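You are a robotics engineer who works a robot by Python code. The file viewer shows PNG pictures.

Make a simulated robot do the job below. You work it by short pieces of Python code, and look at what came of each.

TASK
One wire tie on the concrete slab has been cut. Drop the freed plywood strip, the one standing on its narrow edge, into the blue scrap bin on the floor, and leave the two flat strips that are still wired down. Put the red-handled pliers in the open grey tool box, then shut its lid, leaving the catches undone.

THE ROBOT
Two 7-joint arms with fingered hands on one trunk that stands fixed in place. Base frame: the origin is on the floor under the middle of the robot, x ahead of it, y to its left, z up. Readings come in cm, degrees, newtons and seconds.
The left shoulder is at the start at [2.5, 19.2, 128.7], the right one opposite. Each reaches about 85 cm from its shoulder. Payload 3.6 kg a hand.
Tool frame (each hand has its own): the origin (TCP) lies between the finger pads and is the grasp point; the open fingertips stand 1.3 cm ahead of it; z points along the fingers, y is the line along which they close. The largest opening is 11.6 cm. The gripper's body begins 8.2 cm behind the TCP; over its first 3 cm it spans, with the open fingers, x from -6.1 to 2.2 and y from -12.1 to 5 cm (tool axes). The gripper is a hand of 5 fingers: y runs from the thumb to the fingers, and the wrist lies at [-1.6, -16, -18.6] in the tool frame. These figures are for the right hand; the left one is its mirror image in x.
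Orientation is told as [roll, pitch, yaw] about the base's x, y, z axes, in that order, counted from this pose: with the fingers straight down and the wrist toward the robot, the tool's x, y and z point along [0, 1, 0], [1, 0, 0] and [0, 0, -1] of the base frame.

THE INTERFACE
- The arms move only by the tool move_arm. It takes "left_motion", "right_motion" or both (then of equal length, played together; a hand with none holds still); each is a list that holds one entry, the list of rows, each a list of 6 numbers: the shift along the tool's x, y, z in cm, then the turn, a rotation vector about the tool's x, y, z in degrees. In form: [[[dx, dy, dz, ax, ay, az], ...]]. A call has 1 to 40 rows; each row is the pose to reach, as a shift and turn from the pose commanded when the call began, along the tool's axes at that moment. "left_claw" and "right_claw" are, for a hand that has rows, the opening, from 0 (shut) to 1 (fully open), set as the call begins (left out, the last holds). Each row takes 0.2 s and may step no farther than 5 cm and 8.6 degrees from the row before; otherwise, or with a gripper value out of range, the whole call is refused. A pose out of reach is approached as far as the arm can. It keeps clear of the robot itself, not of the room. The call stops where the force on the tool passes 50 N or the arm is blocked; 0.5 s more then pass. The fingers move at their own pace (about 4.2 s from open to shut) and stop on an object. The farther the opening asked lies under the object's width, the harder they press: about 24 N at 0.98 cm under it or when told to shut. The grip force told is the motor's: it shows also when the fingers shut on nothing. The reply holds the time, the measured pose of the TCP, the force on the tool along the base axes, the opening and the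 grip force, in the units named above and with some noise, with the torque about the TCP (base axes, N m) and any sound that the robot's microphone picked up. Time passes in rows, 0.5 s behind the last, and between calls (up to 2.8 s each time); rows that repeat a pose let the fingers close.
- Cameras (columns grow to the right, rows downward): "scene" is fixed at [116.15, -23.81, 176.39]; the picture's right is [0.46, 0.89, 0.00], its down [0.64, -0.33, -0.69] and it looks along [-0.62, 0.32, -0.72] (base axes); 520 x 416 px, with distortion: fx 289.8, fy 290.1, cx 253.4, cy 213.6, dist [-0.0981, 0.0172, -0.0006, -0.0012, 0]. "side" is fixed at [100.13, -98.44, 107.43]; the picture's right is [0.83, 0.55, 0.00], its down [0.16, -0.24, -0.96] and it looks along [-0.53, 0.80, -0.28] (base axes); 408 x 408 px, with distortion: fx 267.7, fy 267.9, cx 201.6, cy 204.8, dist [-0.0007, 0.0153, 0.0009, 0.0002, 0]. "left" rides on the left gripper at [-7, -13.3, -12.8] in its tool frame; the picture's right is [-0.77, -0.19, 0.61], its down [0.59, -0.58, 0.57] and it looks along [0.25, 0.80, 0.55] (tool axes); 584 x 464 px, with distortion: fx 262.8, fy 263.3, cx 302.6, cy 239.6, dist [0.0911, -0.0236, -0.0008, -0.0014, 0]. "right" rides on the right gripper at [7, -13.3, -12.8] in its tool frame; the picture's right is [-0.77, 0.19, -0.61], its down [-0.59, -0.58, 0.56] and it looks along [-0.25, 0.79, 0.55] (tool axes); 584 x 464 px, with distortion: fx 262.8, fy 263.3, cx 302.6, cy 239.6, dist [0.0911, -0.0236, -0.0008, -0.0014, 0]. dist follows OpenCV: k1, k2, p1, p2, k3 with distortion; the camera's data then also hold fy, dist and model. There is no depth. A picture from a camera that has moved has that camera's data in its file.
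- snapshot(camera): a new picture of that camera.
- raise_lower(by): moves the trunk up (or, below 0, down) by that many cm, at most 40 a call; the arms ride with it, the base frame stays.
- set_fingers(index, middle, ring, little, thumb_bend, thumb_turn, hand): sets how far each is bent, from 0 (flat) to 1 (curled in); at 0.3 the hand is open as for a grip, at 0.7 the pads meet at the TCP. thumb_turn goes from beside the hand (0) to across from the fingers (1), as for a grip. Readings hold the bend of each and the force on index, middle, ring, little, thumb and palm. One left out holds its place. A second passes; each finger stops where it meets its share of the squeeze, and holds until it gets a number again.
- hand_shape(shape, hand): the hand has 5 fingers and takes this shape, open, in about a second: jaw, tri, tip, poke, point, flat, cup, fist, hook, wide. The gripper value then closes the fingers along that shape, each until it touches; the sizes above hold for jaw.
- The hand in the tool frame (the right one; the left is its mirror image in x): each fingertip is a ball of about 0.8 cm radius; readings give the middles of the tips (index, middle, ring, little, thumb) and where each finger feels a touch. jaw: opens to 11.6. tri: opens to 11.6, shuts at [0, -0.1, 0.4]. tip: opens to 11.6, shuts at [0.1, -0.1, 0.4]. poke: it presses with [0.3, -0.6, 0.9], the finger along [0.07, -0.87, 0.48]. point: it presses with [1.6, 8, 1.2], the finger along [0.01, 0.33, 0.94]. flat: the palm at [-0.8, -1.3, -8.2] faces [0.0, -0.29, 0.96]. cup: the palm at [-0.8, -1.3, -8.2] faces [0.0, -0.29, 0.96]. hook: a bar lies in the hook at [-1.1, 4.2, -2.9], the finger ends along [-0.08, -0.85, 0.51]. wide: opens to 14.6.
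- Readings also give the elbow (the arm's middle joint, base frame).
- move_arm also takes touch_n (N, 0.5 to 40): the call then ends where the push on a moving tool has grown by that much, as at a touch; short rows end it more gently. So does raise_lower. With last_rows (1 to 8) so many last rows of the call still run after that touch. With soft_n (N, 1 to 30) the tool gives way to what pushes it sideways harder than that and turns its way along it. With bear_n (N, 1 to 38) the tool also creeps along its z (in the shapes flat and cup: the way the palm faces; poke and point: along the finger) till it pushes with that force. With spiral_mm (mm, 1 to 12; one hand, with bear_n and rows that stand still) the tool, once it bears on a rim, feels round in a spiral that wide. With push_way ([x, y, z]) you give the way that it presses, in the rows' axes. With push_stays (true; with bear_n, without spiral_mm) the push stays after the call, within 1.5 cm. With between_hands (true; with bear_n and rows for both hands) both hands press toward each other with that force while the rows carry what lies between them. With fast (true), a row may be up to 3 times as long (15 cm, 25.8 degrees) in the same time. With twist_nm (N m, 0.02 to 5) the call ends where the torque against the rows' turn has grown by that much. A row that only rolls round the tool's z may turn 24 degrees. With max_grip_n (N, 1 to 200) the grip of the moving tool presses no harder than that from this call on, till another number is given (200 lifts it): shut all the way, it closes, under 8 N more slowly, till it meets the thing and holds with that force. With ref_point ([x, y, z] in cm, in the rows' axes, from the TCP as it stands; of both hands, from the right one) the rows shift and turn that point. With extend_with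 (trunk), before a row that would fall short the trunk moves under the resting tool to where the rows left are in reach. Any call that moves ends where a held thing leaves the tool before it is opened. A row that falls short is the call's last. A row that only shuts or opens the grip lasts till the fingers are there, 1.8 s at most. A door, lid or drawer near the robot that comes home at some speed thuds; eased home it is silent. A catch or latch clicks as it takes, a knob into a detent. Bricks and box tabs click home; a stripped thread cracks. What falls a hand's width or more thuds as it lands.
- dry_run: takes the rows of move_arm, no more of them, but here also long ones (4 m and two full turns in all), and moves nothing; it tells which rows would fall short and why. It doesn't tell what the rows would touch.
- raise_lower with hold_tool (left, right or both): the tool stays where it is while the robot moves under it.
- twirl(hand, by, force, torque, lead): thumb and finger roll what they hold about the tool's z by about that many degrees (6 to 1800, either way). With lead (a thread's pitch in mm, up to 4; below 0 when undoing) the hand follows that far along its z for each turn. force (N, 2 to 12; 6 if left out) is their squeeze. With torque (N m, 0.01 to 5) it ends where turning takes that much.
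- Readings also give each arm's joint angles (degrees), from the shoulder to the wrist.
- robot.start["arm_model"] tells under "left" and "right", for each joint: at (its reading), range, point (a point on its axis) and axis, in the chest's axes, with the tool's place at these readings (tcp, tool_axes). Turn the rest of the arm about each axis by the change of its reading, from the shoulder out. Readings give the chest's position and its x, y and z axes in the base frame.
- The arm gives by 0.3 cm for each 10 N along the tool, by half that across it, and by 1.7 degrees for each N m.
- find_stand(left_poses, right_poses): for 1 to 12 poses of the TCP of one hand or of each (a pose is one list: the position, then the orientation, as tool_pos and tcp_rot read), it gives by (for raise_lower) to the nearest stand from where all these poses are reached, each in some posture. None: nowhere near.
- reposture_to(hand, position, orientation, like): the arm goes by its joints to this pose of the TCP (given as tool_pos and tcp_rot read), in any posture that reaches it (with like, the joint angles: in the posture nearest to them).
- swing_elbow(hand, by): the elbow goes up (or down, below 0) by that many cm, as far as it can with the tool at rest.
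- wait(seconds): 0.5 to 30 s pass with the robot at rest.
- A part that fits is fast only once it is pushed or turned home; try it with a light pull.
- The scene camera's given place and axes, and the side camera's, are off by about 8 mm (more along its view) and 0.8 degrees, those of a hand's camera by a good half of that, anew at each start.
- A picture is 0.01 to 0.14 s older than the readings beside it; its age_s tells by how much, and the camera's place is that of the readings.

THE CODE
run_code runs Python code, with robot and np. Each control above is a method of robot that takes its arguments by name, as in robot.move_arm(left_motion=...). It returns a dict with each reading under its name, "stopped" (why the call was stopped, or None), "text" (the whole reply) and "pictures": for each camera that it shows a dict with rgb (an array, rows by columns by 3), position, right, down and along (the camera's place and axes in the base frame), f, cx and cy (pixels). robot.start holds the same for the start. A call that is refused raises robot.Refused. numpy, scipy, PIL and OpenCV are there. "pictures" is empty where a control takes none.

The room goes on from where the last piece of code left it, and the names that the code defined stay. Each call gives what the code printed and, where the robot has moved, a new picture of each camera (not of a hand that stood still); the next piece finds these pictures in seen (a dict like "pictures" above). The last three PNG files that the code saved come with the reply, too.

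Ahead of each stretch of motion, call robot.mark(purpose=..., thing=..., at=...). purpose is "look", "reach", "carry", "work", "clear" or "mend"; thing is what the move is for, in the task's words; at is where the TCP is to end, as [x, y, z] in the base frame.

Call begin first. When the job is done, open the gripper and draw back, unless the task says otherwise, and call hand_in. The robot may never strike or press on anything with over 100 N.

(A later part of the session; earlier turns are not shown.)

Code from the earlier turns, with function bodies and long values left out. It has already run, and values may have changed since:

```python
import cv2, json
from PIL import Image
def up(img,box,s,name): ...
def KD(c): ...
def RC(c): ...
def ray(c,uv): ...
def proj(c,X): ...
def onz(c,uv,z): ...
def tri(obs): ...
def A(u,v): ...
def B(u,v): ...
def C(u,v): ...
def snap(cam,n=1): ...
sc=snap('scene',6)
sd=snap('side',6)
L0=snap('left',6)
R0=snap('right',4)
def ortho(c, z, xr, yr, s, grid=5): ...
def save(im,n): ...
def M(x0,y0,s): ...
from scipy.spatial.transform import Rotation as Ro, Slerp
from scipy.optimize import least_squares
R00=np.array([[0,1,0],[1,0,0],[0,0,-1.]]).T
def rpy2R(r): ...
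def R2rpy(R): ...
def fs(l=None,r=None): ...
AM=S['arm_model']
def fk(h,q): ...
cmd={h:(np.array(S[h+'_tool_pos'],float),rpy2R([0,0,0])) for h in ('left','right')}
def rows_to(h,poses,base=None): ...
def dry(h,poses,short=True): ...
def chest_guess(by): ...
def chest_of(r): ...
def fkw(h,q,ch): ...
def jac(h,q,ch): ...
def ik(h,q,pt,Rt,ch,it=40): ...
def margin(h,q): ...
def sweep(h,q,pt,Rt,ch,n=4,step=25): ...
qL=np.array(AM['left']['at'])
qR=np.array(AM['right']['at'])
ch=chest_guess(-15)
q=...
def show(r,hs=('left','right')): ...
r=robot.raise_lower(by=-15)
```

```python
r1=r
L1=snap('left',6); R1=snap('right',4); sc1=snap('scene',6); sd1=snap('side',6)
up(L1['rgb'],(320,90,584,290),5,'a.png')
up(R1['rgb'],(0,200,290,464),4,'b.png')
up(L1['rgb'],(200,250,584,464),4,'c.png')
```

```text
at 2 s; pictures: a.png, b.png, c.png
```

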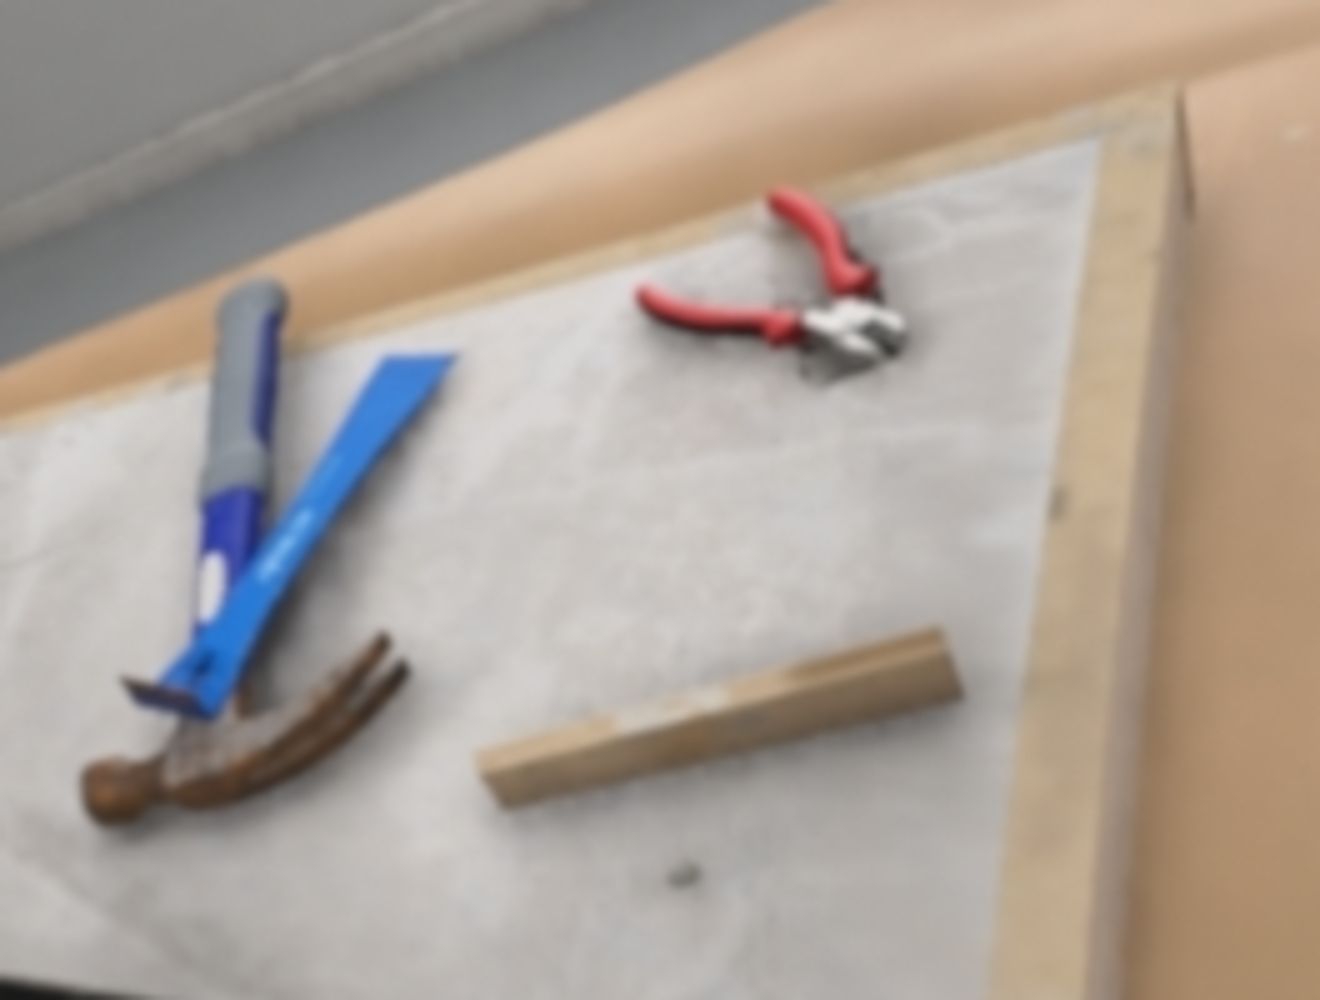

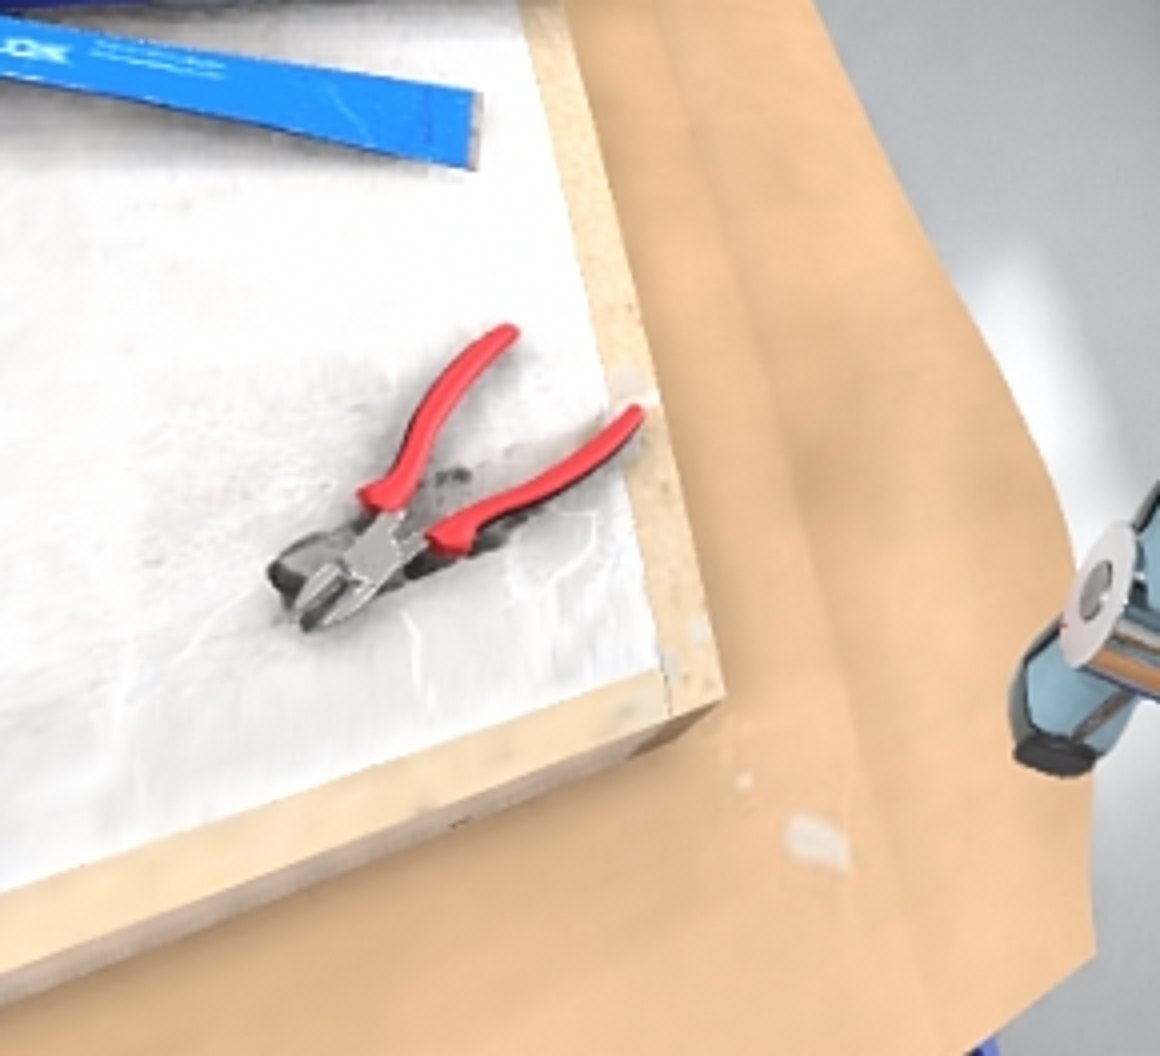

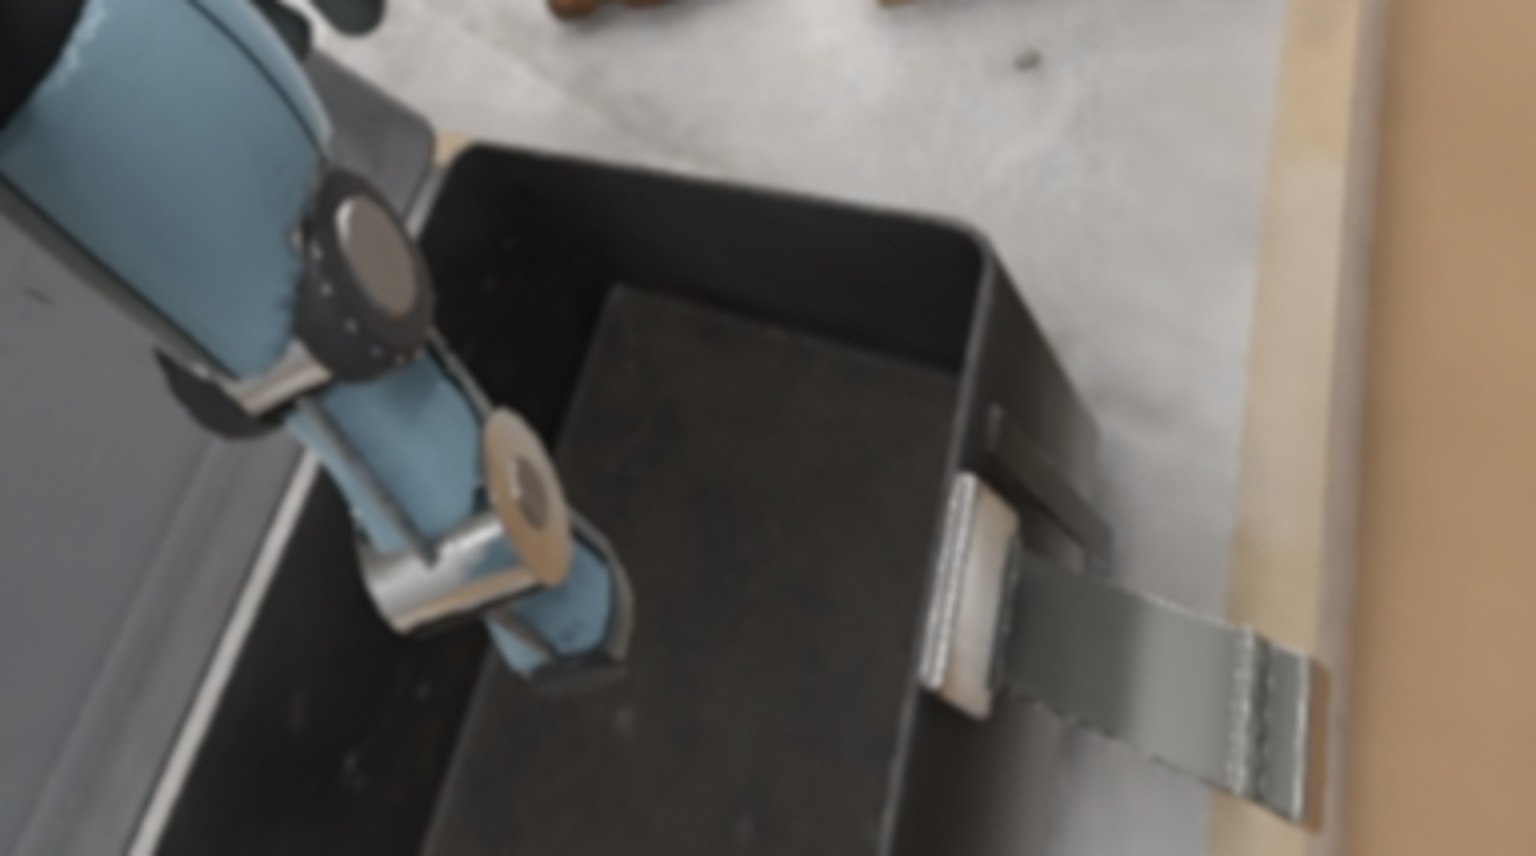

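```python
V={'sc':(sc,'scene'),'sd':(sd,'side'),'L0':(L0,'left'),'R0':(R0,'right'),'L1':(L1,'left'),'R1':(R1,'right')}
l1=M(320,90,5); r1_=M(0,200,4); l1b=M(200,250,4); r0=M(0,200,5); s12=M(255,195,12); d12=M(230,150,12); b11=M(190,95,11); c9=M(270,85,9); e6=M(100,260,6)
OBS={
'slab_out':{'sc':A(57,795),'sd':d12(345,408),'L0':C(1092,66),'R0':r0(751,1000),'L1':l1(1178,82),'R1':r1_(724,697)},
'slab_in':{'sc':A(80,783),'L0':C(1039,97),'R0':r0(676,973),'L1':l1(1103,137),'R1':r1_(660,668)},
'pl_h1':{'sc':s12(252,928),'sd':d12(660,380),'L0':C(806,112),'R0':r0(668,684),'L1':l1(775,196),'R1':r1_(638,410)},
'pl_h2':{'sc':s12(418,862),'sd':d12(718,345),'L0':C(709,175),'R0':r0(535,603),'L1':l1(642,292),'R1':r1_(514,329)},
'pl_g1':{'L0':C(880,184),'R0':r0(470,858),'L1':l1(874,276),'R1':r1_(467,551)},
'pl_g2':{'L0':C(812,226),'R0':r0(357,800),'L1':l1(778,343),'R1':r1_(361,493)},
'pl_tip':{'L0':C(897,240),'R0':r0(296,948),'L1':l1(900,342),'R1':r1_(305,625),'sd':d12(392,330)},
'bar1':{'sc':s12(690,930),'L0':C(572,199),'R0':r0(503,419),'L1':l1(460,353),'R1':r1_(477,170),'sd':d12(925,350)},
'bar2':{'sc':s12(808,958),'L0':C(514,195),'R0':r0(512,330),'L1':l1(386,354),'R1':r1_(483,92),'sd':d12(1025,328)},
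'st_topR':{'sc':s12(185,222),'sd':d12(160,208),'L0':C(944,464),'L1':l1(941,626)},
'st_topL':{'sc':s12(568,212),'sd':d12(412,184),'L0':C(612,522),'L1':l1(476,753)},
'st_botR':{'L0':C(960,506),'L1':l1(964,696)},
'st_botL':{'L0':C(633,557),'L1':l1(506,809)},
'stub':{'sc':s12(397,166),'L0':C(767,620),'L1':l1(684,876)},
'spot':{'sc':s12(85,405),'L0':C(1019,372),'L1':l1(1059,503)},
'paper':{'sc':e6(547,243),'sd':B(320,607),'R1':r1_(1096,953)},
'paperspot':{'sc':e6(754,133),'R1':r1_(818,843),'R0':r0(860,1147)},
'boxFR':{'sc':c9(150,738),'sd':b11(485,546),'L0':C(775,822),'L1':l1b(980,230)},
'boxBR':{'sc':c9(555,820),'sd':b11(853,540),'L0':C(283,690),'L1':l1b(468,143)},
'boxFL':{'sc':c9(280,352),'sd':b11(282,508)},
'boxBL':{'sc':c9(620,400),'sd':b11(600,503)},
'boxfloorBR':{'L0':C(403,797),'L1':l1b(616,285)},
'lidR':{'sc':c9(793,480),'sd':b11(990,128)},
'lidRb':{'sc':c9(890,510),'sd':b11(1075,160)},
'lidRbb':{'sc':c9(680,835),'sd':b11(955,542)},
'lidL':{'sc':c9(800,95),'sd':b11(692,172)},
'hookR':{'sc':c9(790,350),'sd':b11(915,125)},
'hookL':{'sc':c9(800,130),'sd':b11(735,147)},
'catchR':{'sc':c9(55,660),'sd':b11(325,580),'L1':l1b(1302,738)},
'catchL':{'sc':c9(140,432),'sd':b11(218,552)},
'slabFL':{'sc':A(300,117),'sd':b11(48,628)},
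'slabBR':{'sc':A(920,993),'L0':C(75,222),'R0':(95,121),'R1':(105,74)},
}
CAMS=['scene','side','left','right']; SIG={'scene':(.8,.8),'side':(.8,.8),'left':(.45,.45),'right':(.45,.45)}
CAL={k:np.zeros(6) for k in CAMS}
def corr(c,name,d=None):
    d=CAL[name] if d is None else d
    Rm=RC(c); U,_,Vt=np.linalg.svd(Rm); Rm=U@Vt
    c2=dict(c); c2['position']=np.array(c['position'])+Rm.T@d[:3]
    R2=Ro.from_rotvec(d[3:],degrees=True).as_matrix()@Rm
    c2['right'],c2['down'],c2['along']=R2; return c2
FLAT=['slab_out','slab_in','st_botR','st_botL','spot','slabFL','slabBR']
def ba(verbose=True):
    names=list(OBS); X0=np.array([tri([(V[v][0],uv) for v,uv in OBS[n].items()])[0] for n in names])
    def res(x,det=False):
        d={k:x[6*i:6*i+6] for i,k in enumerate(CAMS)}; X=x[25:].reshape(-1,3); out=[];dd={n:{} for n in names}
        for v,(c,k) in V.items():
            idx=[i for i,n in enumerate(names) if v in OBS[n]]
            if not idx: continue
            e=proj(corr(c,k,d[k]),X[idx])-np.array([OBS[names[i]][v] for i in idx]); out.append(e.ravel()/0.7)
            for i,ee in zip(idx,e): dd[names[i]][v]=round(float(np.linalg.norm(ee)),1)
        for k in CAMS: out.append(np.r_[d[k][:3]/(SIG[k][0]*np.array([.6,.6,1])),d[k][3:]/(SIG[k][1]*.65)])
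        out.append(np.array([(X[names.index(n),2]-x[24])/0.12 for n in FLAT]))
        return dd if det else np.concatenate(out)
    s=least_squares(res,np.r_[np.zeros(24),86,X0.ravel()],loss='soft_l1',f_scale=2)
    for i,k in enumerate(CAMS): CAL[k]=s.x[6*i:6*i+6]; print(k,CAL[k])
    cov=np.linalg.inv(s.jac.T@s.jac); sg=np.sqrt(np.diag(cov))
    print('slab z',s.x[24].round(2),sg[24].round(2)); dd=res(s.x,True)
    PT={n:s.x[25+3*i:28+3*i] for i,n in enumerate(names)}
    if verbose:
        for i,n in enumerate(names): print(n,PT[n],sg[25+3*i:28+3*i],dd[n])
    return PT
PT=ba()
```

```text
scene [-0.01 -0.01  1.32  0.77 -0.69 -1.24]
side [ 0.77 -0.11 -0.33  0.06 -0.16 -0.26]
left [-0.18 -0.11  0.96 -0.05 -0.21  0.31]
right [ 0.13  0.48 -1.07 -0.3  -0.16  0.11]
slab z 85.69 0.33
slab_out [63.25  0.19 85.66] [0.4  0.27 0.32] {'sc': 0.7, 'sd': 0.6, 'L0': 0.8, 'R0': 0.4, 'L1': 0.3, 'R1': 0.2}
slab_in [63.12  2.81 85.67] [0.41 0.26 0.33] {'sc': 0.9, 'L0': 0.3, 'R0': 0.5, 'L1': 0.2, 'R1': 0.1}
pl_h1 [70.59  9.21 86.44] [0.41 0.26 0.34] {'sc': 0.3, 'sd': 1.1, 'L0': 0.3, 'R0': 0.4, 'L1': 0.8, 'R1': 0.4}
pl_h2 [71.04 14.82 86.28] [0.42 0.26 0.33] {'sc': 0.1, 'sd': 0.2, 'L0': 0.7, 'R0': 0.2, 'L1': 0.4, 'R1': 0.2}
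pl_g1 [63.44 10.61 86.22] [0.41 0.26 0.36] {'L0': 0.3, 'R0': 0.4, 'L1': 0.2, 'R1': 0.2}
pl_g2 [63.51 14.36 86.28] [0.41 0.25 0.36] {'L0': 0.4, 'R0': 0.4, 'L1': 0.6, 'R1': 0.5}
pl_tip [59.65 12.7  86.33] [0.4  0.25 0.35] {'sd': 0.8, 'L0': 0.7, 'R0': 0.2, 'L1': 0.9, 'R1': 0.2}
bar1 [76.73 20.63 85.62] [0.43 0.27 0.33] {'sc': 0.6, 'sd': 0.4, 'L0': 0.5, 'R0': 0.3, 'L1': 0.1, 'R1': 0.3}
bar2 [79.65 22.87 86.35] [0.44 0.28 0.33] {'sc': 0.4, 'sd': 0.5, 'L0': 0.9, 'R0': 0.2, 'L1': 0.4, 'R1': 0.7}
st_topR [46.91 20.98 88.53] [0.42 0.25 0.37] {'sc': 0.3, 'sd': 0.2, 'L0': 0.3, 'L1': 0.2}
st_topL [52.62 32.83 88.33] [0.44 0.25 0.38] {'sc': 0.1, 'sd': 0.7, 'L0': 0.2, 'L1': 0.3}
st_botR [46.46 21.19 85.68] [0.4  0.25 0.35] {'L0': 0.3, 'L1': 0.2}
st_botL [51.95 33.07 85.69] [0.43 0.25 0.35] {'L0': 0.1, 'L1': 0.1}
stub [45.94 30.45 85.75] [0.45 0.25 0.44] {'sc': 0.1, 'L0': 0.2, 'L1': 0.2}
spot [50.53 14.96 85.74] [0.41 0.25 0.34] {'sc': 0.6, 'L0': 0.1, 'L1': 0.1}
paper [ 63.4  -21.11  80.39] [0.41 0.32 0.34] {'sc': 0.3, 'sd': 0.6, 'R1': 0.3}
paperspot [62.33 -7.11 80.3 ] [0.41 0.29 0.45] {'sc': 0.1, 'R0': 0.1, 'R1': 0.1}
boxFR [34.17 36.17 98.11] [0.42 0.24 0.41] {'sc': 0.2, 'sd': 0.6, 'L0': 0.3, 'L1': 0.3}
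boxBR [47.88 49.85 97.68] [0.46 0.28 0.39] {'sc': 0.3, 'sd': 0.5, 'L0': 0.8, 'L1': 0.8}
boxFL [ 6.58 63.2  97.74] [0.97 0.9  0.65] {'sc': 0.2, 'sd': 0.2}
boxBL [21.09 76.84 98.15] [0.94 1.04 0.67] {'sc': 0.5, 'sd': 0.7}
boxfloorBR [46.56 49.81 86.34] [0.76 0.39 1.08] {'L0': 0.4, 'L1': 0.3}
lidR [ 52.25  54.3  117.43] [0.6  0.69 0.49] {'sc': 0.5, 'sd': 0.9}
lidRb [ 54.99  57.82 116.29] [0.58 0.69 0.49] {'sc': 0.2, 'sd': 0.2}
lidRbb [51.58 54.48 97.68] [0.61 0.67 0.54] {'sc': 0.0, 'sd': 0.0}
lidL [ 25.3   80.26 117.51] [0.86 1.01 0.58] {'sc': 0.1, 'sd': 0.1}
hookR [ 45.87  60.03 118.44] [0.63 0.73 0.5 ] {'sc': 0.2, 'sd': 0.3}
hookL [ 29.93  75.55 118.56] [0.8  0.94 0.56] {'sc': 0.1, 'sd': 0.1}
catchR [23.85 37.47 95.74] [0.41 0.24 0.49] {'sc': 0.3, 'sd': 0.4, 'L1': 0.0}
catchL [ 7.93 52.92 95.91] [0.91 0.8  0.63] {'sc': 0.2, 'sd': 0.3}
slabFL [-36.22  98.58  85.7 ] [1.5  1.24 0.35] {'sc': 0.3, 'sd': 0.3}
slabBR [116.03  53.57  85.68] [0.59 0.43 0.34] {'sc': 0.1, 'L0': 0.9, 'R0': 0.4, 'R1': 0.3}
at 2 s; pictures: none, as the robot has not moved
```

```python
from scipy.interpolate import CubicSpline
from scipy.special import comb
def ori(yaw,roll=0,pitch=0):
    # roll about the closing line, then pitch (wrist up), then yaw
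    return Ro.from_euler('xyz',[roll,pitch,yaw],degrees=True).as_matrix()@R00
def sync(r):
    for h in ('left','right'): cmd[h]=(np.array(r[h+'_tool_pos'],float),rpy2R(r[h+'_tcp_rot']))
def bez(start,ctrl,n):
    # smooth Bezier path through control poses, eased at both ends
    Ps=[start]+[(np.array(p,float),R) for p,R in ctrl]; out=[]
    for k in range(1,n+1):
        t=k/n; s=0.25*t+0.75*(3*t*t-2*t**3); L=list(Ps)
        while len(L)>1:
            L=[((1-s)*a[0]+s*b[0],a[1]@Ro.from_rotvec(s*Ro.from_matrix(a[1].T@b[1]).as_rotvec()).as_matrix()) for a,b in zip(L,L[1:])]
        out.append(L[0])
    return out
def steps(h,poses):
    Ps=[cmd[h]]+poses
    return round(max(np.linalg.norm(a[0]-b[0]) for a,b in zip(Ps,Ps[1:])),2),round(max(np.degrees(Ro.from_matrix(a[1].T@b[1]).magnitude()) for a,b in zip(Ps,Ps[1:])),2)
def go(h,poses,claw=None,**kw):
    global last
    a={h+'_motion':[rows_to(h,poses)]}
    if claw is not None: a[h+'_claw']=claw
    r=robot.move_arm(**a,**kw); last=r
    cmd[h]=(np.array(poses[-1][0],float),poses[-1][1])
    if r['stopped'] or np.linalg.norm(cmd[h][0]-r[h+'_tool_pos'])>0.8:
        cmd[h]=(np.array(r[h+'_tool_pos'],float),rpy2R(r[h+'_tcp_rot'])); print('RESYNC')
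    return r
sync(r1)
Rs=ori(-25.3,15,5); ps=np.array([49.4,26.8,87.9])
print('cam',ps+Rs@[7,-13.3,-12.8],'wrist',ps+Rs@[-1.6,-16,-18.6])
path=bez(cmd['right'],[(ps+[1,-3,18],Rs),(ps+[0,0,5],Rs)],16)
print(steps('right',path)); d=dry('right',path+[(ps,Rs)]); print(d)
if d.startswith('every'):
    robot.mark(purpose='reach',thing='freed plywood strip',at=ps.tolist())
    r=go('right',path,claw=0.33); show(r)
```

```text
cam [ 40.01  35.05 103.18] wrist [ 33.65  27.21 106.78]
(np.float64(3.47), np.float64(3.45))
every row is in reach
stopped: None t 6.1
   t: 6.1
   left_tool_pos: [31.01, 43.36, 114.53]
   left_tcp_rot: [0.0, -0.1, 0.1]
   left_force: [-0.3, -0.4, 0.3]
   left_moment: [-0.01, 0.04, -0.05]
   left_grip_width: 11.57
   left_grip_force: 0.0
   left_shape: jaw
   left_bend: [0.3, 0.3, 0.3, 0.3, 0.3, 0.98]
   left_finger forces: [0.0, 0.0, 0.0, 0.1, 0.0, 0.0]
   left_fingertips: [[-0.91, 6.62, 0.49], [1.01, 6.61, 0.56], [2.79, 6.69, 0.03], [4.41, 6.58, -2.02], [0.07, -6.7, 0.4]]
   left_joint angles: [-6.6, 72.6, 79.9, 123.1, 94.0, -108.0, 16.3]
   left_elbow: [3.54, 49.65, 107.44]
   right_tool_pos: [49.42, 26.88, 92.68]
   right_tcp_rot: [14.8, 5.0, -25.1]
   right_force: [0.4, -0.2, 0.1]
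   right_moment: [0.03, -0.03, -0.02]
   right_grip_width: 3.9
   right_grip_force: 0.0
   right_shape: jaw
   right_bend: [0.57, 0.57, 0.57, 0.57, 0.56, 1.0]
   right_finger forces: [0.0, 0.0, 0.0, 0.0, 0.1, 0.0]
   right_fingertips: [[0.89, 2.74, 0.49], [-0.82, 2.73, 0.39], [-2.69, 2.79, 0.06], [-4.44, 3.03, -1.73], [-0.01, -2.73, 0.54]]
   right_joint angles: [114.5, -5.9, -88.1, 70.3, -117.7, 90.2, -45.3]
   right_elbow: [34.05, -0.75, 118.79]
   right joints allow a turn about the tool's z of: [0.0, -150.0]
   trunk travel left (down, up): [-32.9, 43.3]
   chest position: [3.93, 0.05, 113.55]
   chest axes: [[0.991, -0.0001, -0.1336], [0.0, 1.0, -0.0005], [0.1336, 0.0005, 0.991]]
at 6 s; pictures: scene, right, side
```

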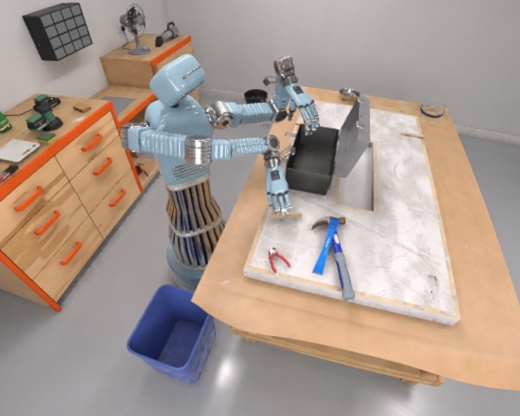

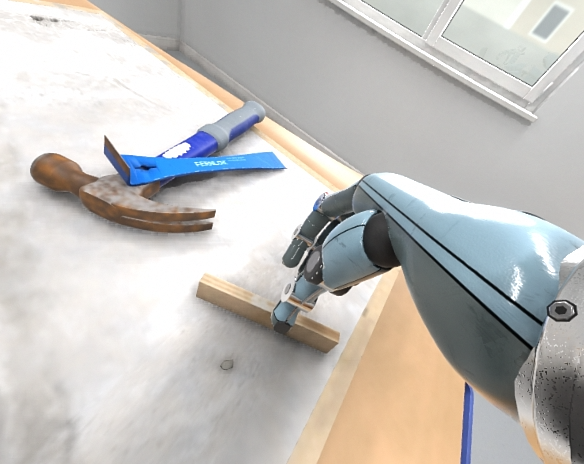

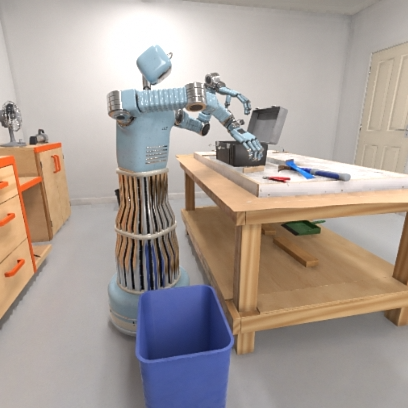

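```python
r2=r
R2=snap('right',4); L2=snap('left',4)
def marks(c,name,pts,box,s,fn):
    x0,y0,x1,y1=box
    im=np.array(Image.fromarray(c['rgb'][y0:y1,x0:x1]).resize(((x1-x0)*s,(y1-y0)*s),Image.BICUBIC))
    if len(pts):
        for u,v in proj(corr(c,name),np.array(pts)):
            if abs(u)<2000 and abs(v)<2000: cv2.circle(im,(int(round((u-x0+.5)*s-.5)),int(round((v-y0+.5)*s-.5))),3,(0,255,0),-1)
    save(im,fn)
def tips(r,h): return np.array(r[h+'_tool_pos'])+np.array(r[h+'_fingertips'])@rpy2R(r[h+'_tcp_rot']).T
pts=[PT[k] for k in ('st_topR','st_topL','st_botR','st_botL','stub','bar1','bar2')]+list(tips(r2,'right'))
marks(R2,'right',pts,(170,130,400,390),5,'a.png')
marks(L2,'left',pts,(300,100,584,464),4,'b.png')
```

```text
at 6 s; pictures: a.png, b.png
```

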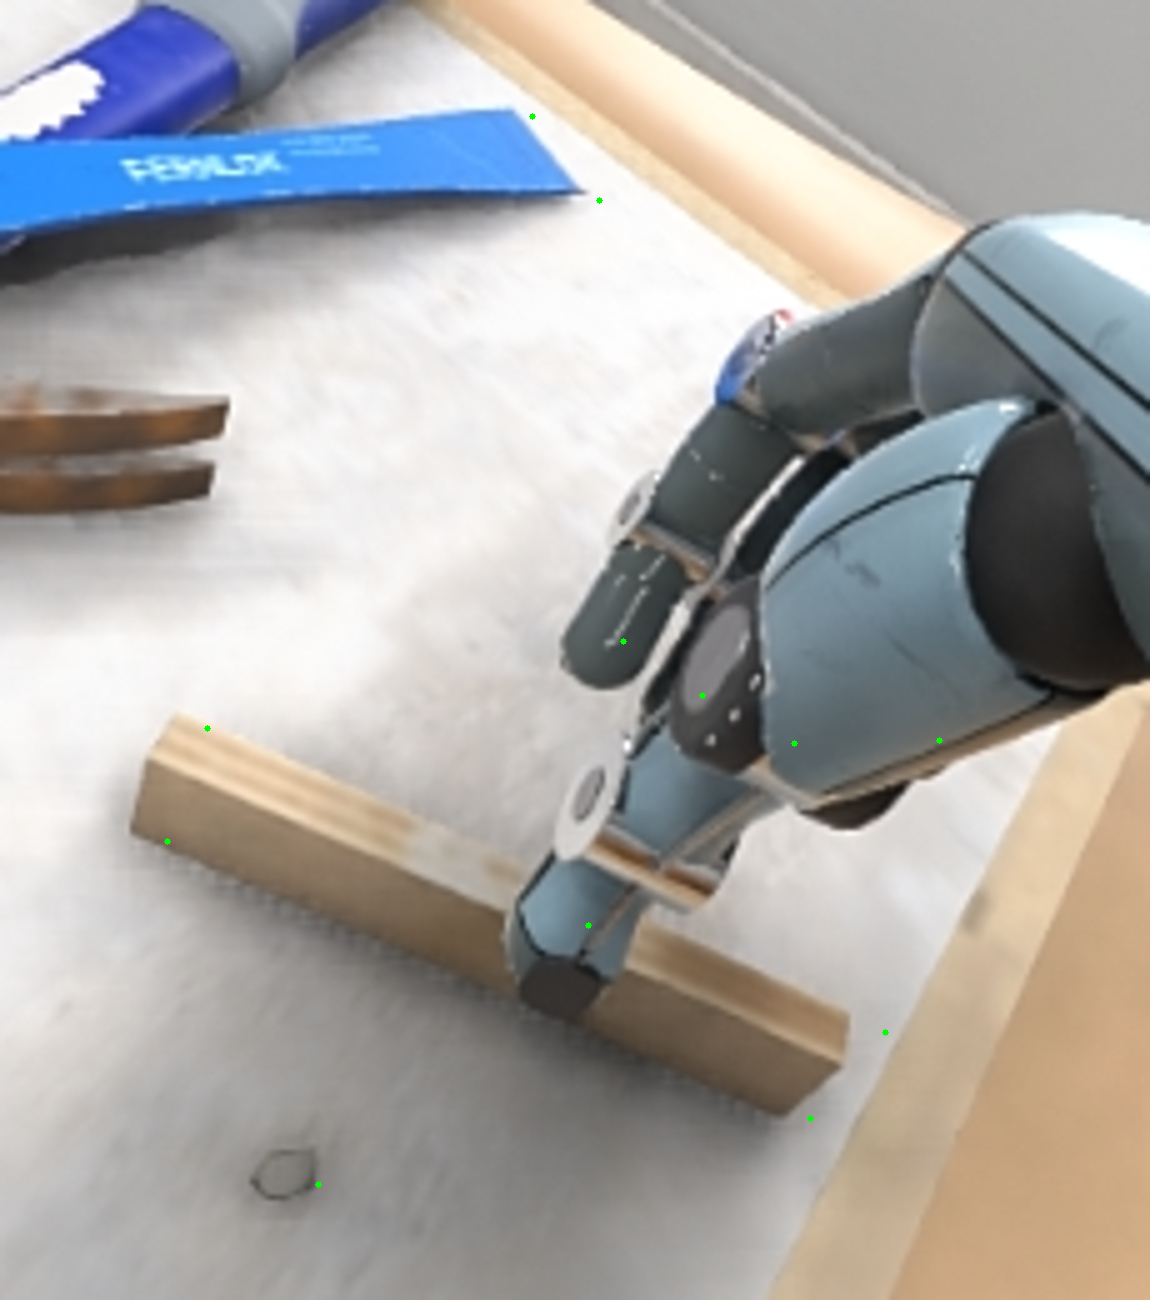

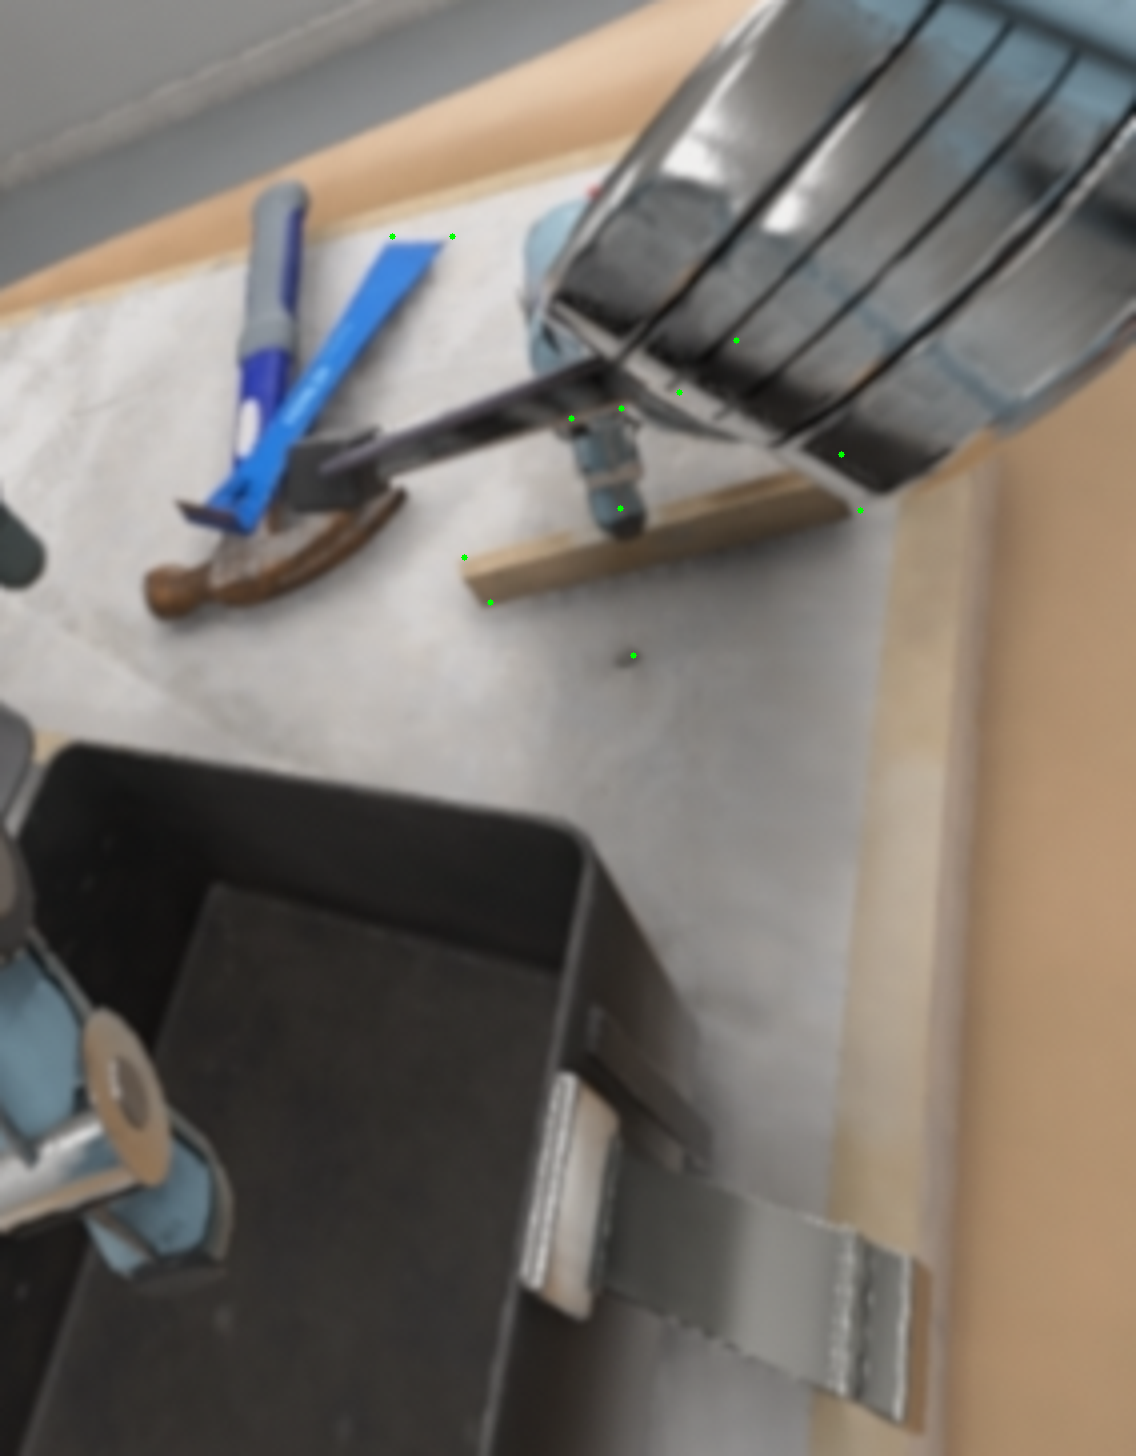

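```python
V['R2']=(R2,'right'); m2=M(170,130,5)
for k,uv in {'st_topL':(177,714),'st_botL':(131,829),'st_topR':(850,1016),'st_botR':(782,1117),'stub':(285,1175),'bar1':(588,193),'bar2':(513,108),'spot':(975,912)}.items(): OBS[k]['R2']=m2(*uv)
OBS['st_topRn']={'R2':m2(842,1064),'L1':l1(947,648)}
OBS['st_topLn']={'R2':m2(148,757),'L1':l1(481,775)}
OBS['claw1']={'R2':m2(229,401),'L1':l1(386,634),'L0':C(535,423)}
FIX=[('R2',tips(r2,'right')[0],m2(604,646),1.5)]
def ba(verbose=True):
    names=list(OBS); X0=np.array([tri([(corr(*V[v]),uv) for v,uv in OBS[n].items()])[0] for n in names])
    HV=[v for v in V if V[v][1] in('left','right')]; n0=25+6*len(HV)
    def res(x,det=False):
        d={k:x[6*i:6*i+6] for i,k in enumerate(CAMS)}; X=x[n0:].reshape(-1,3); out=[];dd={n:{} for n in names}
        for v,(c,k) in V.items():
            dv=x[25+6*HV.index(v):31+6*HV.index(v)] if v in HV else np.zeros(6)
            if v in HV: out.append(dv/np.array([.08,.08,.08,.12,.12,.12]))
            cc=corr(c,k,d[k]+dv)
            idx=[i for i,n in enumerate(names) if v in OBS[n]]
            for f in FIX:
                if f[0]==v: out.append((proj(cc,f[1])[0]-f[2])/f[3])
            if not idx: continue
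            e=proj(cc,X[idx])-np.array([OBS[names[i]][v] for i in idx]); out.append(e.ravel()/0.7)
            for i,ee in zip(idx,e): dd[names[i]][v]=round(float(np.linalg.norm(ee)),1)
        for k in CAMS: out.append(np.r_[d[k][:3]/(SIG[k][0]*np.array([.6,.6,1])),d[k][3:]/(SIG[k][1]*.65)])
        out.append(np.array([(X[names.index(n),2]-x[24])/0.12 for n in FLAT]))
        return dd if det else np.concatenate(out)
    s=least_squares(res,np.r_[np.zeros(24),86,np.zeros(n0-25),X0.ravel()],loss='soft_l1',f_scale=2,max_nfev=25)
    for i,k in enumerate(CAMS): CAL[k]=s.x[6*i:6*i+6]; print(k,CAL[k])
    cov=np.linalg.inv(s.jac.T@s.jac); sg=np.sqrt(np.diag(cov))
    print('slab z',s.x[24].round(2),sg[24].round(2)); dd=res(s.x,True)
    PT={n:s.x[n0+3*i:n0+3+3*i] for i,n in enumerate(names)}
    for i,n in enumerate(names):
        if verbose is True or any(n.startswith(p) for p in verbose): print(n,PT[n],sg[n0+3*i:n0+3+3*i],dd[n])
    return PT
PT=ba(['st_','pl_','box'])
```

```text
scene [-0.04  0.02  0.66  0.99 -0.81 -1.36]
side [ 0.7   0.14 -0.73  0.14 -0.36 -0.24]
left [-0.21 -0.25  1.05 -0.17 -0.04 -0.02]
right [ 0.41  0.33 -0.7  -0.17 -0.1  -0.05]
slab z 85.37 0.28
pl_h1 [71.13  9.12 86.13] [0.25 0.19 0.3 ] {'sc': 0.3, 'sd': 1.0, 'L0': 0.5, 'R0': 0.4, 'L1': 0.7, 'R1': 0.3}
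pl_h2 [71.6  14.77 85.99] [0.25 0.19 0.3 ] {'sc': 0.2, 'sd': 0.2, 'L0': 0.6, 'R0': 0.2, 'L1': 0.4, 'R1': 0.1}
pl_g1 [63.95 10.55 85.88] [0.25 0.19 0.32] {'L0': 0.1, 'R0': 0.3, 'L1': 0.3, 'R1': 0.1}
pl_g2 [64.03 14.33 85.97] [0.25 0.18 0.32] {'L0': 0.4, 'R0': 0.4, 'L1': 0.4, 'R1': 0.4}
pl_tip [60.14 12.66 86.  ] [0.24 0.18 0.3 ] {'sd': 0.8, 'L0': 0.6, 'R0': 0.1, 'L1': 0.7, 'R1': 0.3}
st_topR [47.5  20.97 88.07] [0.23 0.19 0.31] {'sc': 0.7, 'sd': 0.4, 'L0': 0.3, 'L1': 0.4, 'R2': 0.6}
st_topL [53.21 32.91 88.05] [0.27 0.15 0.35] {'sc': 0.1, 'sd': 0.5, 'L0': 0.3, 'L1': 0.2, 'R2': 0.2}
st_botR [46.79 21.29 85.4 ] [0.23 0.18 0.3 ] {'L0': 0.7, 'L1': 0.4, 'R2': 0.5}
st_botL [52.52 33.25 85.37] [0.24 0.15 0.31] {'L0': 0.5, 'L1': 0.2, 'R2': 0.3}
boxFR [34.61 36.29 97.81] [0.26 0.16 0.38] {'sc': 0.2, 'sd': 0.5, 'L0': 0.4, 'L1': 0.3}
boxBR [48.49 50.07 97.49] [0.3  0.19 0.36] {'sc': 0.2, 'sd': 0.3, 'L0': 0.6, 'L1': 0.5}
boxFL [ 7.08 63.49 97.35] [0.87 0.87 0.61] {'sc': 0.2, 'sd': 0.2}
boxBL [21.65 77.17 97.77] [0.84 1.01 0.64] {'sc': 0.5, 'sd': 0.7}
boxfloorBR [46.97 50.02 86.37] [0.72 0.37 1.16] {'L0': 0.5, 'L1': 0.5}
st_topRn [46.72 21.4  88.02] [0.24 0.21 0.36] {'L1': 0.0, 'R2': 0.0}
st_topLn [52.77 33.25 87.38] [0.63 0.17 0.92] {'L1': 0.1, 'R2': 0.0}
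at 6 s; pictures: none, as the robot has not moved
```

```python
ps=np.array([49.9,26.85,87.65])
robot.mark(purpose='reach',thing='freed plywood strip',at=ps.tolist())
r=go('right',bez(cmd['right'],[(ps,Rs)],6),claw=0.24,touch_n=4); show(r,['right'])
if not r['stopped']:
    r=go('right',[cmd['right']],claw=0.0,max_grip_n=14); show(r,['right'])
```

```text
stopped: None t 8.7
   t: 8.7
   right_tool_pos: [49.87, 26.98, 87.4]
   right_tcp_rot: [14.7, 4.9, -25.0]
   right_force: [0.2, -0.4, -0.4]
   right_moment: [0.02, -0.02, 0.01]
   right_grip_width: 2.74
   right_grip_force: 0.1
   right_shape: jaw
   right_bend: [0.61, 0.6, 0.6, 0.6, 0.6, 1.0]
   right_finger forces: [0.0, 0.0, 0.0, 0.0, 0.1, 0.1]
   right_fingertips: [[0.91, 2.09, 0.53], [-0.97, 2.18, 0.38], [-2.69, 2.21, -0.02], [-4.37, 2.46, -1.69], [-0.05, -2.21, 0.42]]
   right_joint angles: [109.7, -9.4, -93.1, 66.5, -120.7, 86.3, -43.4]
   right_elbow: [33.32, -0.06, 115.91]
   right joints allow a turn about the tool's z of: [0.0, -60.0]
   trunk travel left (down, up): [-32.9, 43.3]
   chest position: [3.93, 0.06, 113.55]
   chest axes: [[0.991, -0.0001, -0.1337], [0.0, 1.0, -0.0006], [0.1337, 0.0005, 0.991]]
stopped: None t 10.3
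   t: 10.3
   right_tool_pos: [49.87, 26.97, 87.41]
   right_tcp_rot: [14.7, 4.9, -25.2]
   right_force: [0.6, -0.5, -0.4]
   right_mean force: [-0.04, 0.02, -0.11]
   right_moment: [-0.01, 0.0, 0.01]
   right_grip_width: 0.77
   right_grip_force: 14.2
   right_shape: jaw
   right_bend: [0.69, 0.7, 0.71, 0.71, 0.65, 1.0]
   right_finger forces: [7.7, 2.1, 2.4, 0.0, 11.8, 0.0]
   right_fingertips: [[0.87, 0.83, 0.35], [-0.96, 0.86, 0.5], [-2.65, 0.57, -0.08], [-4.45, 0.72, -1.65], [0.0, -1.42, 0.34]]
   right_touch: [[0.9, 0.45, 0.38], [-0.91, 0.17, 0.35], [-2.72, 0.11, -0.06], -, [0.02, -0.77, 0.27]]
   right_joint angles: [109.7, -9.4, -93.1, 66.5, -120.7, 86.3, -43.4]
   right_elbow: [33.32, -0.06, 115.91]
   right joints allow a turn about the tool's z of: [0.0, -60.0]
   trunk travel left (down, up): [-32.9, 43.3]
   chest position: [3.93, 0.07, 113.55]
   chest axes: [[0.991, -0.0001, -0.1337], [0.0, 1.0, -0.0006], [0.1337, 0.0006, 0.991]]
at 10 s; pictures: scene, right, side
```

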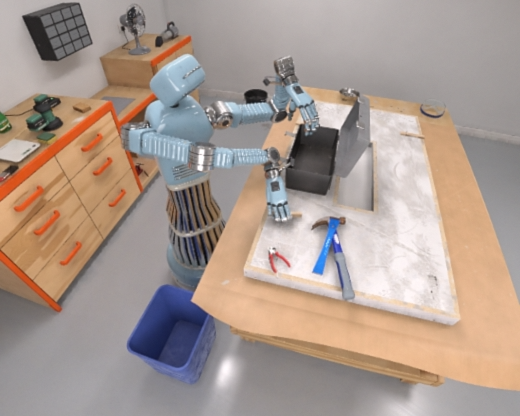

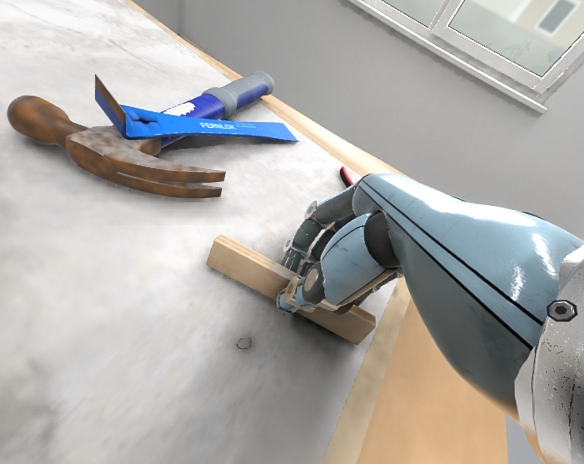

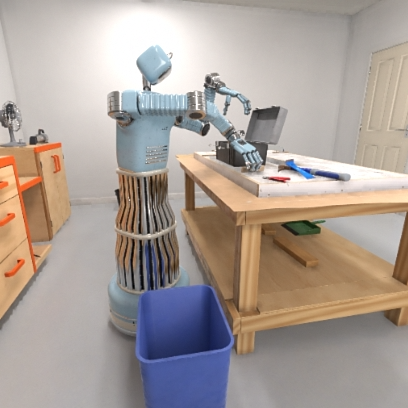

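```python
r3=r
scC=corr(sc,'scene'); sdC=corr(sd,'side')
a7=M(120,270,7)
bc=[tri([(scC,e6(*p)),(sdC,a7(*q))])[0] for p,q in (((385,152),(160,165)),((170,530),(140,625)),((497,650),(780,525)))]
print(bc,(bc[0]+bc[2])/2)
def follow(h,q,poses,ch,every=3):
    for i,(p,R) in enumerate(poses):
        q,e,o=ik(h,q,p,R,ch)
        if i%every==every-1 or i==len(poses)-1: print(i,p.round(0),q.round(0),'err %.1f m %.0f'%(e,margin(h,q)),'elb',o[3].round(0),'wr',o[5].round(0))
    return q
ch=chest_of(r3)
for yaw,roll,pitch in ((-80,10,0),(-85,20,0),(-70,20,10)):
    Rb=ori(yaw,roll,pitch); pb=np.array([48,-33.5,53])
    path=bez(cmd['right'],[(ps+[0,0,20],Rs),([48,-10,108],ori(-50,15,5)),(pb+[0,-3,48],Rb),(pb,Rb)],36)
    print(steps('right',path),dry('right',path)); follow('right',r3['right_joint angles'],path,ch,4)
```

```text
[array([ 26.58, -30.04,  39.42]), array([ 50.75, -55.05,  40.24]), array([ 70.98, -35.37,  40.36])] [ 48.78 -32.7   39.89]
(np.float64(3.75), np.float64(3.15)) every row is in reach
3 [50. 26. 92.] [ 113.   -5.  -89.   71. -118.   89.  -44.] err 0.0 m 18 elb [ 34.  -1. 118.] wr [ 34.  27. 111.]
7 [50. 22. 97.] [ 117.    3.  -85.   81. -114.   95.  -43.] err 0.0 m 20 elb [ 35.  -4. 122.] wr [ 34.  24. 116.]
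11 [ 49.  14. 102.] [ 118.   18.  -83.   98. -109.  103.  -36.] err 0.0 m 12 elb [ 37. -11. 126.] wr [ 34.  17. 120.]
15 [ 49.   1. 103.] [ 115.   36.  -83.  116. -105.  109.  -29.] err 0.0 m 6 elb [ 37. -21. 127.] wr [ 34.   7. 122.]
19 [ 48. -14.  99.] [ 108.   54.  -88.  129. -108.  110.  -23.] err 0.0 m 5 elb [ 35. -32. 125.] wr [ 36.  -4. 118.]
23 [ 48. -25.  90.] [  96.   65.  -99.  129. -122.  105.  -20.] err 0.0 m 10 elb [ 32. -38. 120.] wr [ 38. -12. 108.]
27 [ 48. -32.  77.] [  81.   61. -107.  115. -136.   95.  -14.] err 0.0 m 20 elb [ 32. -39. 113.] wr [ 39. -17.  95.]
31 [ 48. -34.  63.] [  67.   47. -110.   90. -142.   84.  -10.] err 0.0 m 22 elb [ 32. -35. 103.] wr [ 40. -19.  81.]
35 [ 48. -34.  53.] [  57.   34. -111.   64. -144.   73.  -12.] err 0.0 m 20 elb [ 31. -30.  96.] wr [ 40. -19.  71.]
(np.float64(3.75), np.float64(3.47)) every row is in reach
3 [50. 26. 92.] [ 113.   -5.  -89.   71. -118.   89.  -44.] err 0.0 m 18 elb [ 34.  -1. 118.] wr [ 34.  27. 111.]
7 [50. 22. 97.] [ 117.    3.  -85.   81. -114.   95.  -42.] err 0.0 m 20 elb [ 35.  -4. 122.] wr [ 34.  24. 116.]
11 [ 49.  14. 102.] [ 118.   18.  -83.   98. -110.  103.  -35.] err 0.0 m 12 elb [ 37. -11. 126.] wr [ 34.  17. 120.]
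15 [ 49.   1. 103.] [ 115.   36.  -83.  117. -106.  110.  -26.] err 0.0 m 5 elb [ 37. -21. 127.] wr [ 34.   7. 121.]
19 [ 48. -14.  99.] [ 108.   54.  -89.  130. -110.  111.  -17.] err 0.0 m 4 elb [ 35. -32. 125.] wr [ 35.  -4. 117.]
23 [ 48. -25.  90.] [  95.   64. -100.  132. -126.  107.  -10.] err 0.0 m 8 elb [ 32. -38. 120.] wr [ 36. -12. 107.]
27 [ 48. -32.  77.] [  80.   61. -108.  117. -140.   97.   -2.] err 0.0 m 18 elb [ 32. -39. 112.] wr [ 38. -17.  94.]
31 [ 48. -34.  63.] [  65.   47. -111.   91. -147.   86.    3.] err 0.0 m 17 elb [ 32. -35. 102.] wr [ 39. -19.  80.]
35 [ 48. -34.  53.] [  55.   33. -111.   65. -149.   75.    2.] err 0.0 m 15 elb [ 30. -30.  95.] wr [ 39. -18.  70.]
(np.float64(3.75), np.float64(2.63)) every row is in reach
3 [50. 26. 92.] [ 113.   -5.  -89.   71. -118.   89.  -44.] err 0.0 m 18 elb [ 34.  -1. 118.] wr [ 34.  27. 111.]
7 [50. 22. 97.] [ 117.    4.  -85.   81. -114.   95.  -42.] err 0.0 m 20 elb [ 35.  -5. 122.] wr [ 34.  24. 116.]
11 [ 49.  14. 102.] [ 118.   19.  -82.   99. -110.  102.  -36.] err 0.0 m 13 elb [ 37. -12. 126.] wr [ 34.  16. 120.]
15 [ 49.   1. 103.] [ 115.   39.  -82.  119. -107.  107.  -28.] err 0.0 m 8 elb [ 37. -23. 127.] wr [ 34.   5. 122.]
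19 [ 48. -14.  99.] [ 106.   60.  -86.  134. -113.  104.  -24.] err 0.0 m 10 elb [ 33. -35. 125.] wr [ 34.  -7. 118.]
23 [ 48. -25.  90.] [  92.   75.  -96.  136. -131.   95.  -23.] err 0.0 m 8 elb [ 28. -42. 120.] wr [ 35. -17. 109.]
27 [ 48. -32.  77.] [  75.   73. -104.  124. -149.   82.  -15.] err 0.0 m 15 elb [ 27. -44. 114.] wr [ 36. -23.  96.]
31 [ 48. -34.  63.] [  61.   59. -107.  100. -160.   71.   -6.] err 0.0 m 4 elb [ 28. -41. 105.] wr [ 36. -24.  82.]
35 [ 48. -34.  53.] [  53.   46. -107.   77. -163.   62.   -4.] err 0.0 m 1 elb [ 28. -36.  97.] wr [ 36. -24.  72.]
at 10 s; pictures: scene, side
```

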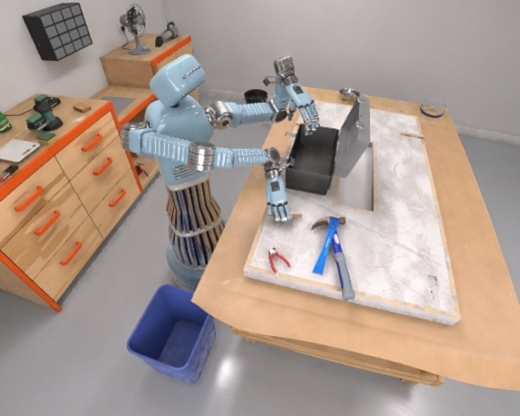

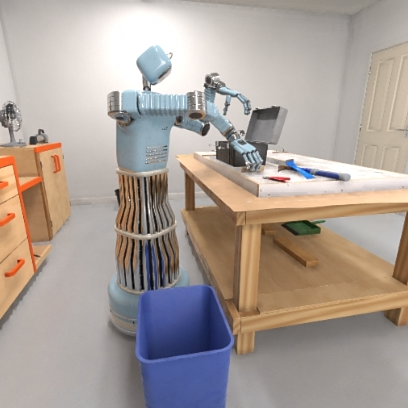

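```python
Rb=ori(-78,15,5); pb=np.array([48,-33.5,53])
path=bez(cmd['right'],[(ps+[0,0,20],Rs),([48,-10,106],ori(-45,15,5)),(pb+[0,-3,48],Rb),(pb,Rb)],32)
d=dry('right',path); print(steps('right',path),d)
if d.startswith('every'):
    robot.mark(purpose='carry',thing='freed plywood strip to the blue scrap bin',at=pb.tolist())
    r=go('right',path); show(r)
```

```text
(np.float64(4.15), np.float64(3.42)) every row is in reach
stopped: None t 17.2
   t: 17.2
   left_tool_pos: [31.01, 43.33, 114.54]
   left_tcp_rot: [0.0, -0.1, 0.1]
   left_force: [0.0, 0.0, -0.6]
   left_moment: [0.0, -0.02, 0.01]
   left_grip_width: 11.57
   left_grip_force: 0.1
   left_shape: jaw
   left_bend: [0.3, 0.3, 0.3, 0.3, 0.3, 0.98]
   left_finger forces: [0.1, 0.0, 0.0, 0.1, 0.0, 0.0]
   left_fingertips: [[-0.91, 6.62, 0.49], [1.01, 6.61, 0.56], [2.79, 6.69, 0.03], [4.41, 6.58, -2.02], [0.07, -6.7, 0.4]]
   left_joint angles: [-6.6, 72.5, 79.8, 123.2, 94.0, -108.0, 16.3]
   left_elbow: [3.56, 50.09, 106.99]
   right_tool_pos: [47.87, -33.51, 52.91]
   right_tcp_rot: [14.9, 4.8, -77.9]
   right_force: [-0.4, 0.4, -0.3]
   right_moment: [0.0, -0.01, 0.02]
   right_grip_width: 1.07
   right_grip_force: 13.8
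   right_shape: jaw
   right_bend: [0.69, 0.69, 0.71, 0.71, 0.64, 1.0]
   right_finger forces: [7.8, 2.9, 2.8, 0.0, 13.4, 0.1]
   right_fingertips: [[0.87, 0.83, 0.35], [-0.91, 0.82, 0.45], [-2.7, 0.74, 0.02], [-4.45, 0.72, -1.65], [0.02, -1.38, 0.38]]
   right_touch: [[1.04, 0.43, 0.38], [-0.9, 0.12, 0.42], [-2.73, 0.11, 0.02], -, [-0.11, -0.81, 0.51]]
   right_joint angles: [59.2, 37.0, -116.8, 70.2, -147.0, 66.9, -2.1]
   right_elbow: [30.95, -31.42, 97.47]
   right joints allow a turn about the tool's z of: [50.0, -20.0]
   trunk travel left (down, up): [-32.9, 43.3]
   chest position: [3.97, -0.04, 113.63]
   chest axes: [[0.9911, 0.0, -0.133], [0.0, 1.0, -0.0002], [0.133, 0.0002, 0.9911]]
at 17 s; pictures: scene, right, side
```

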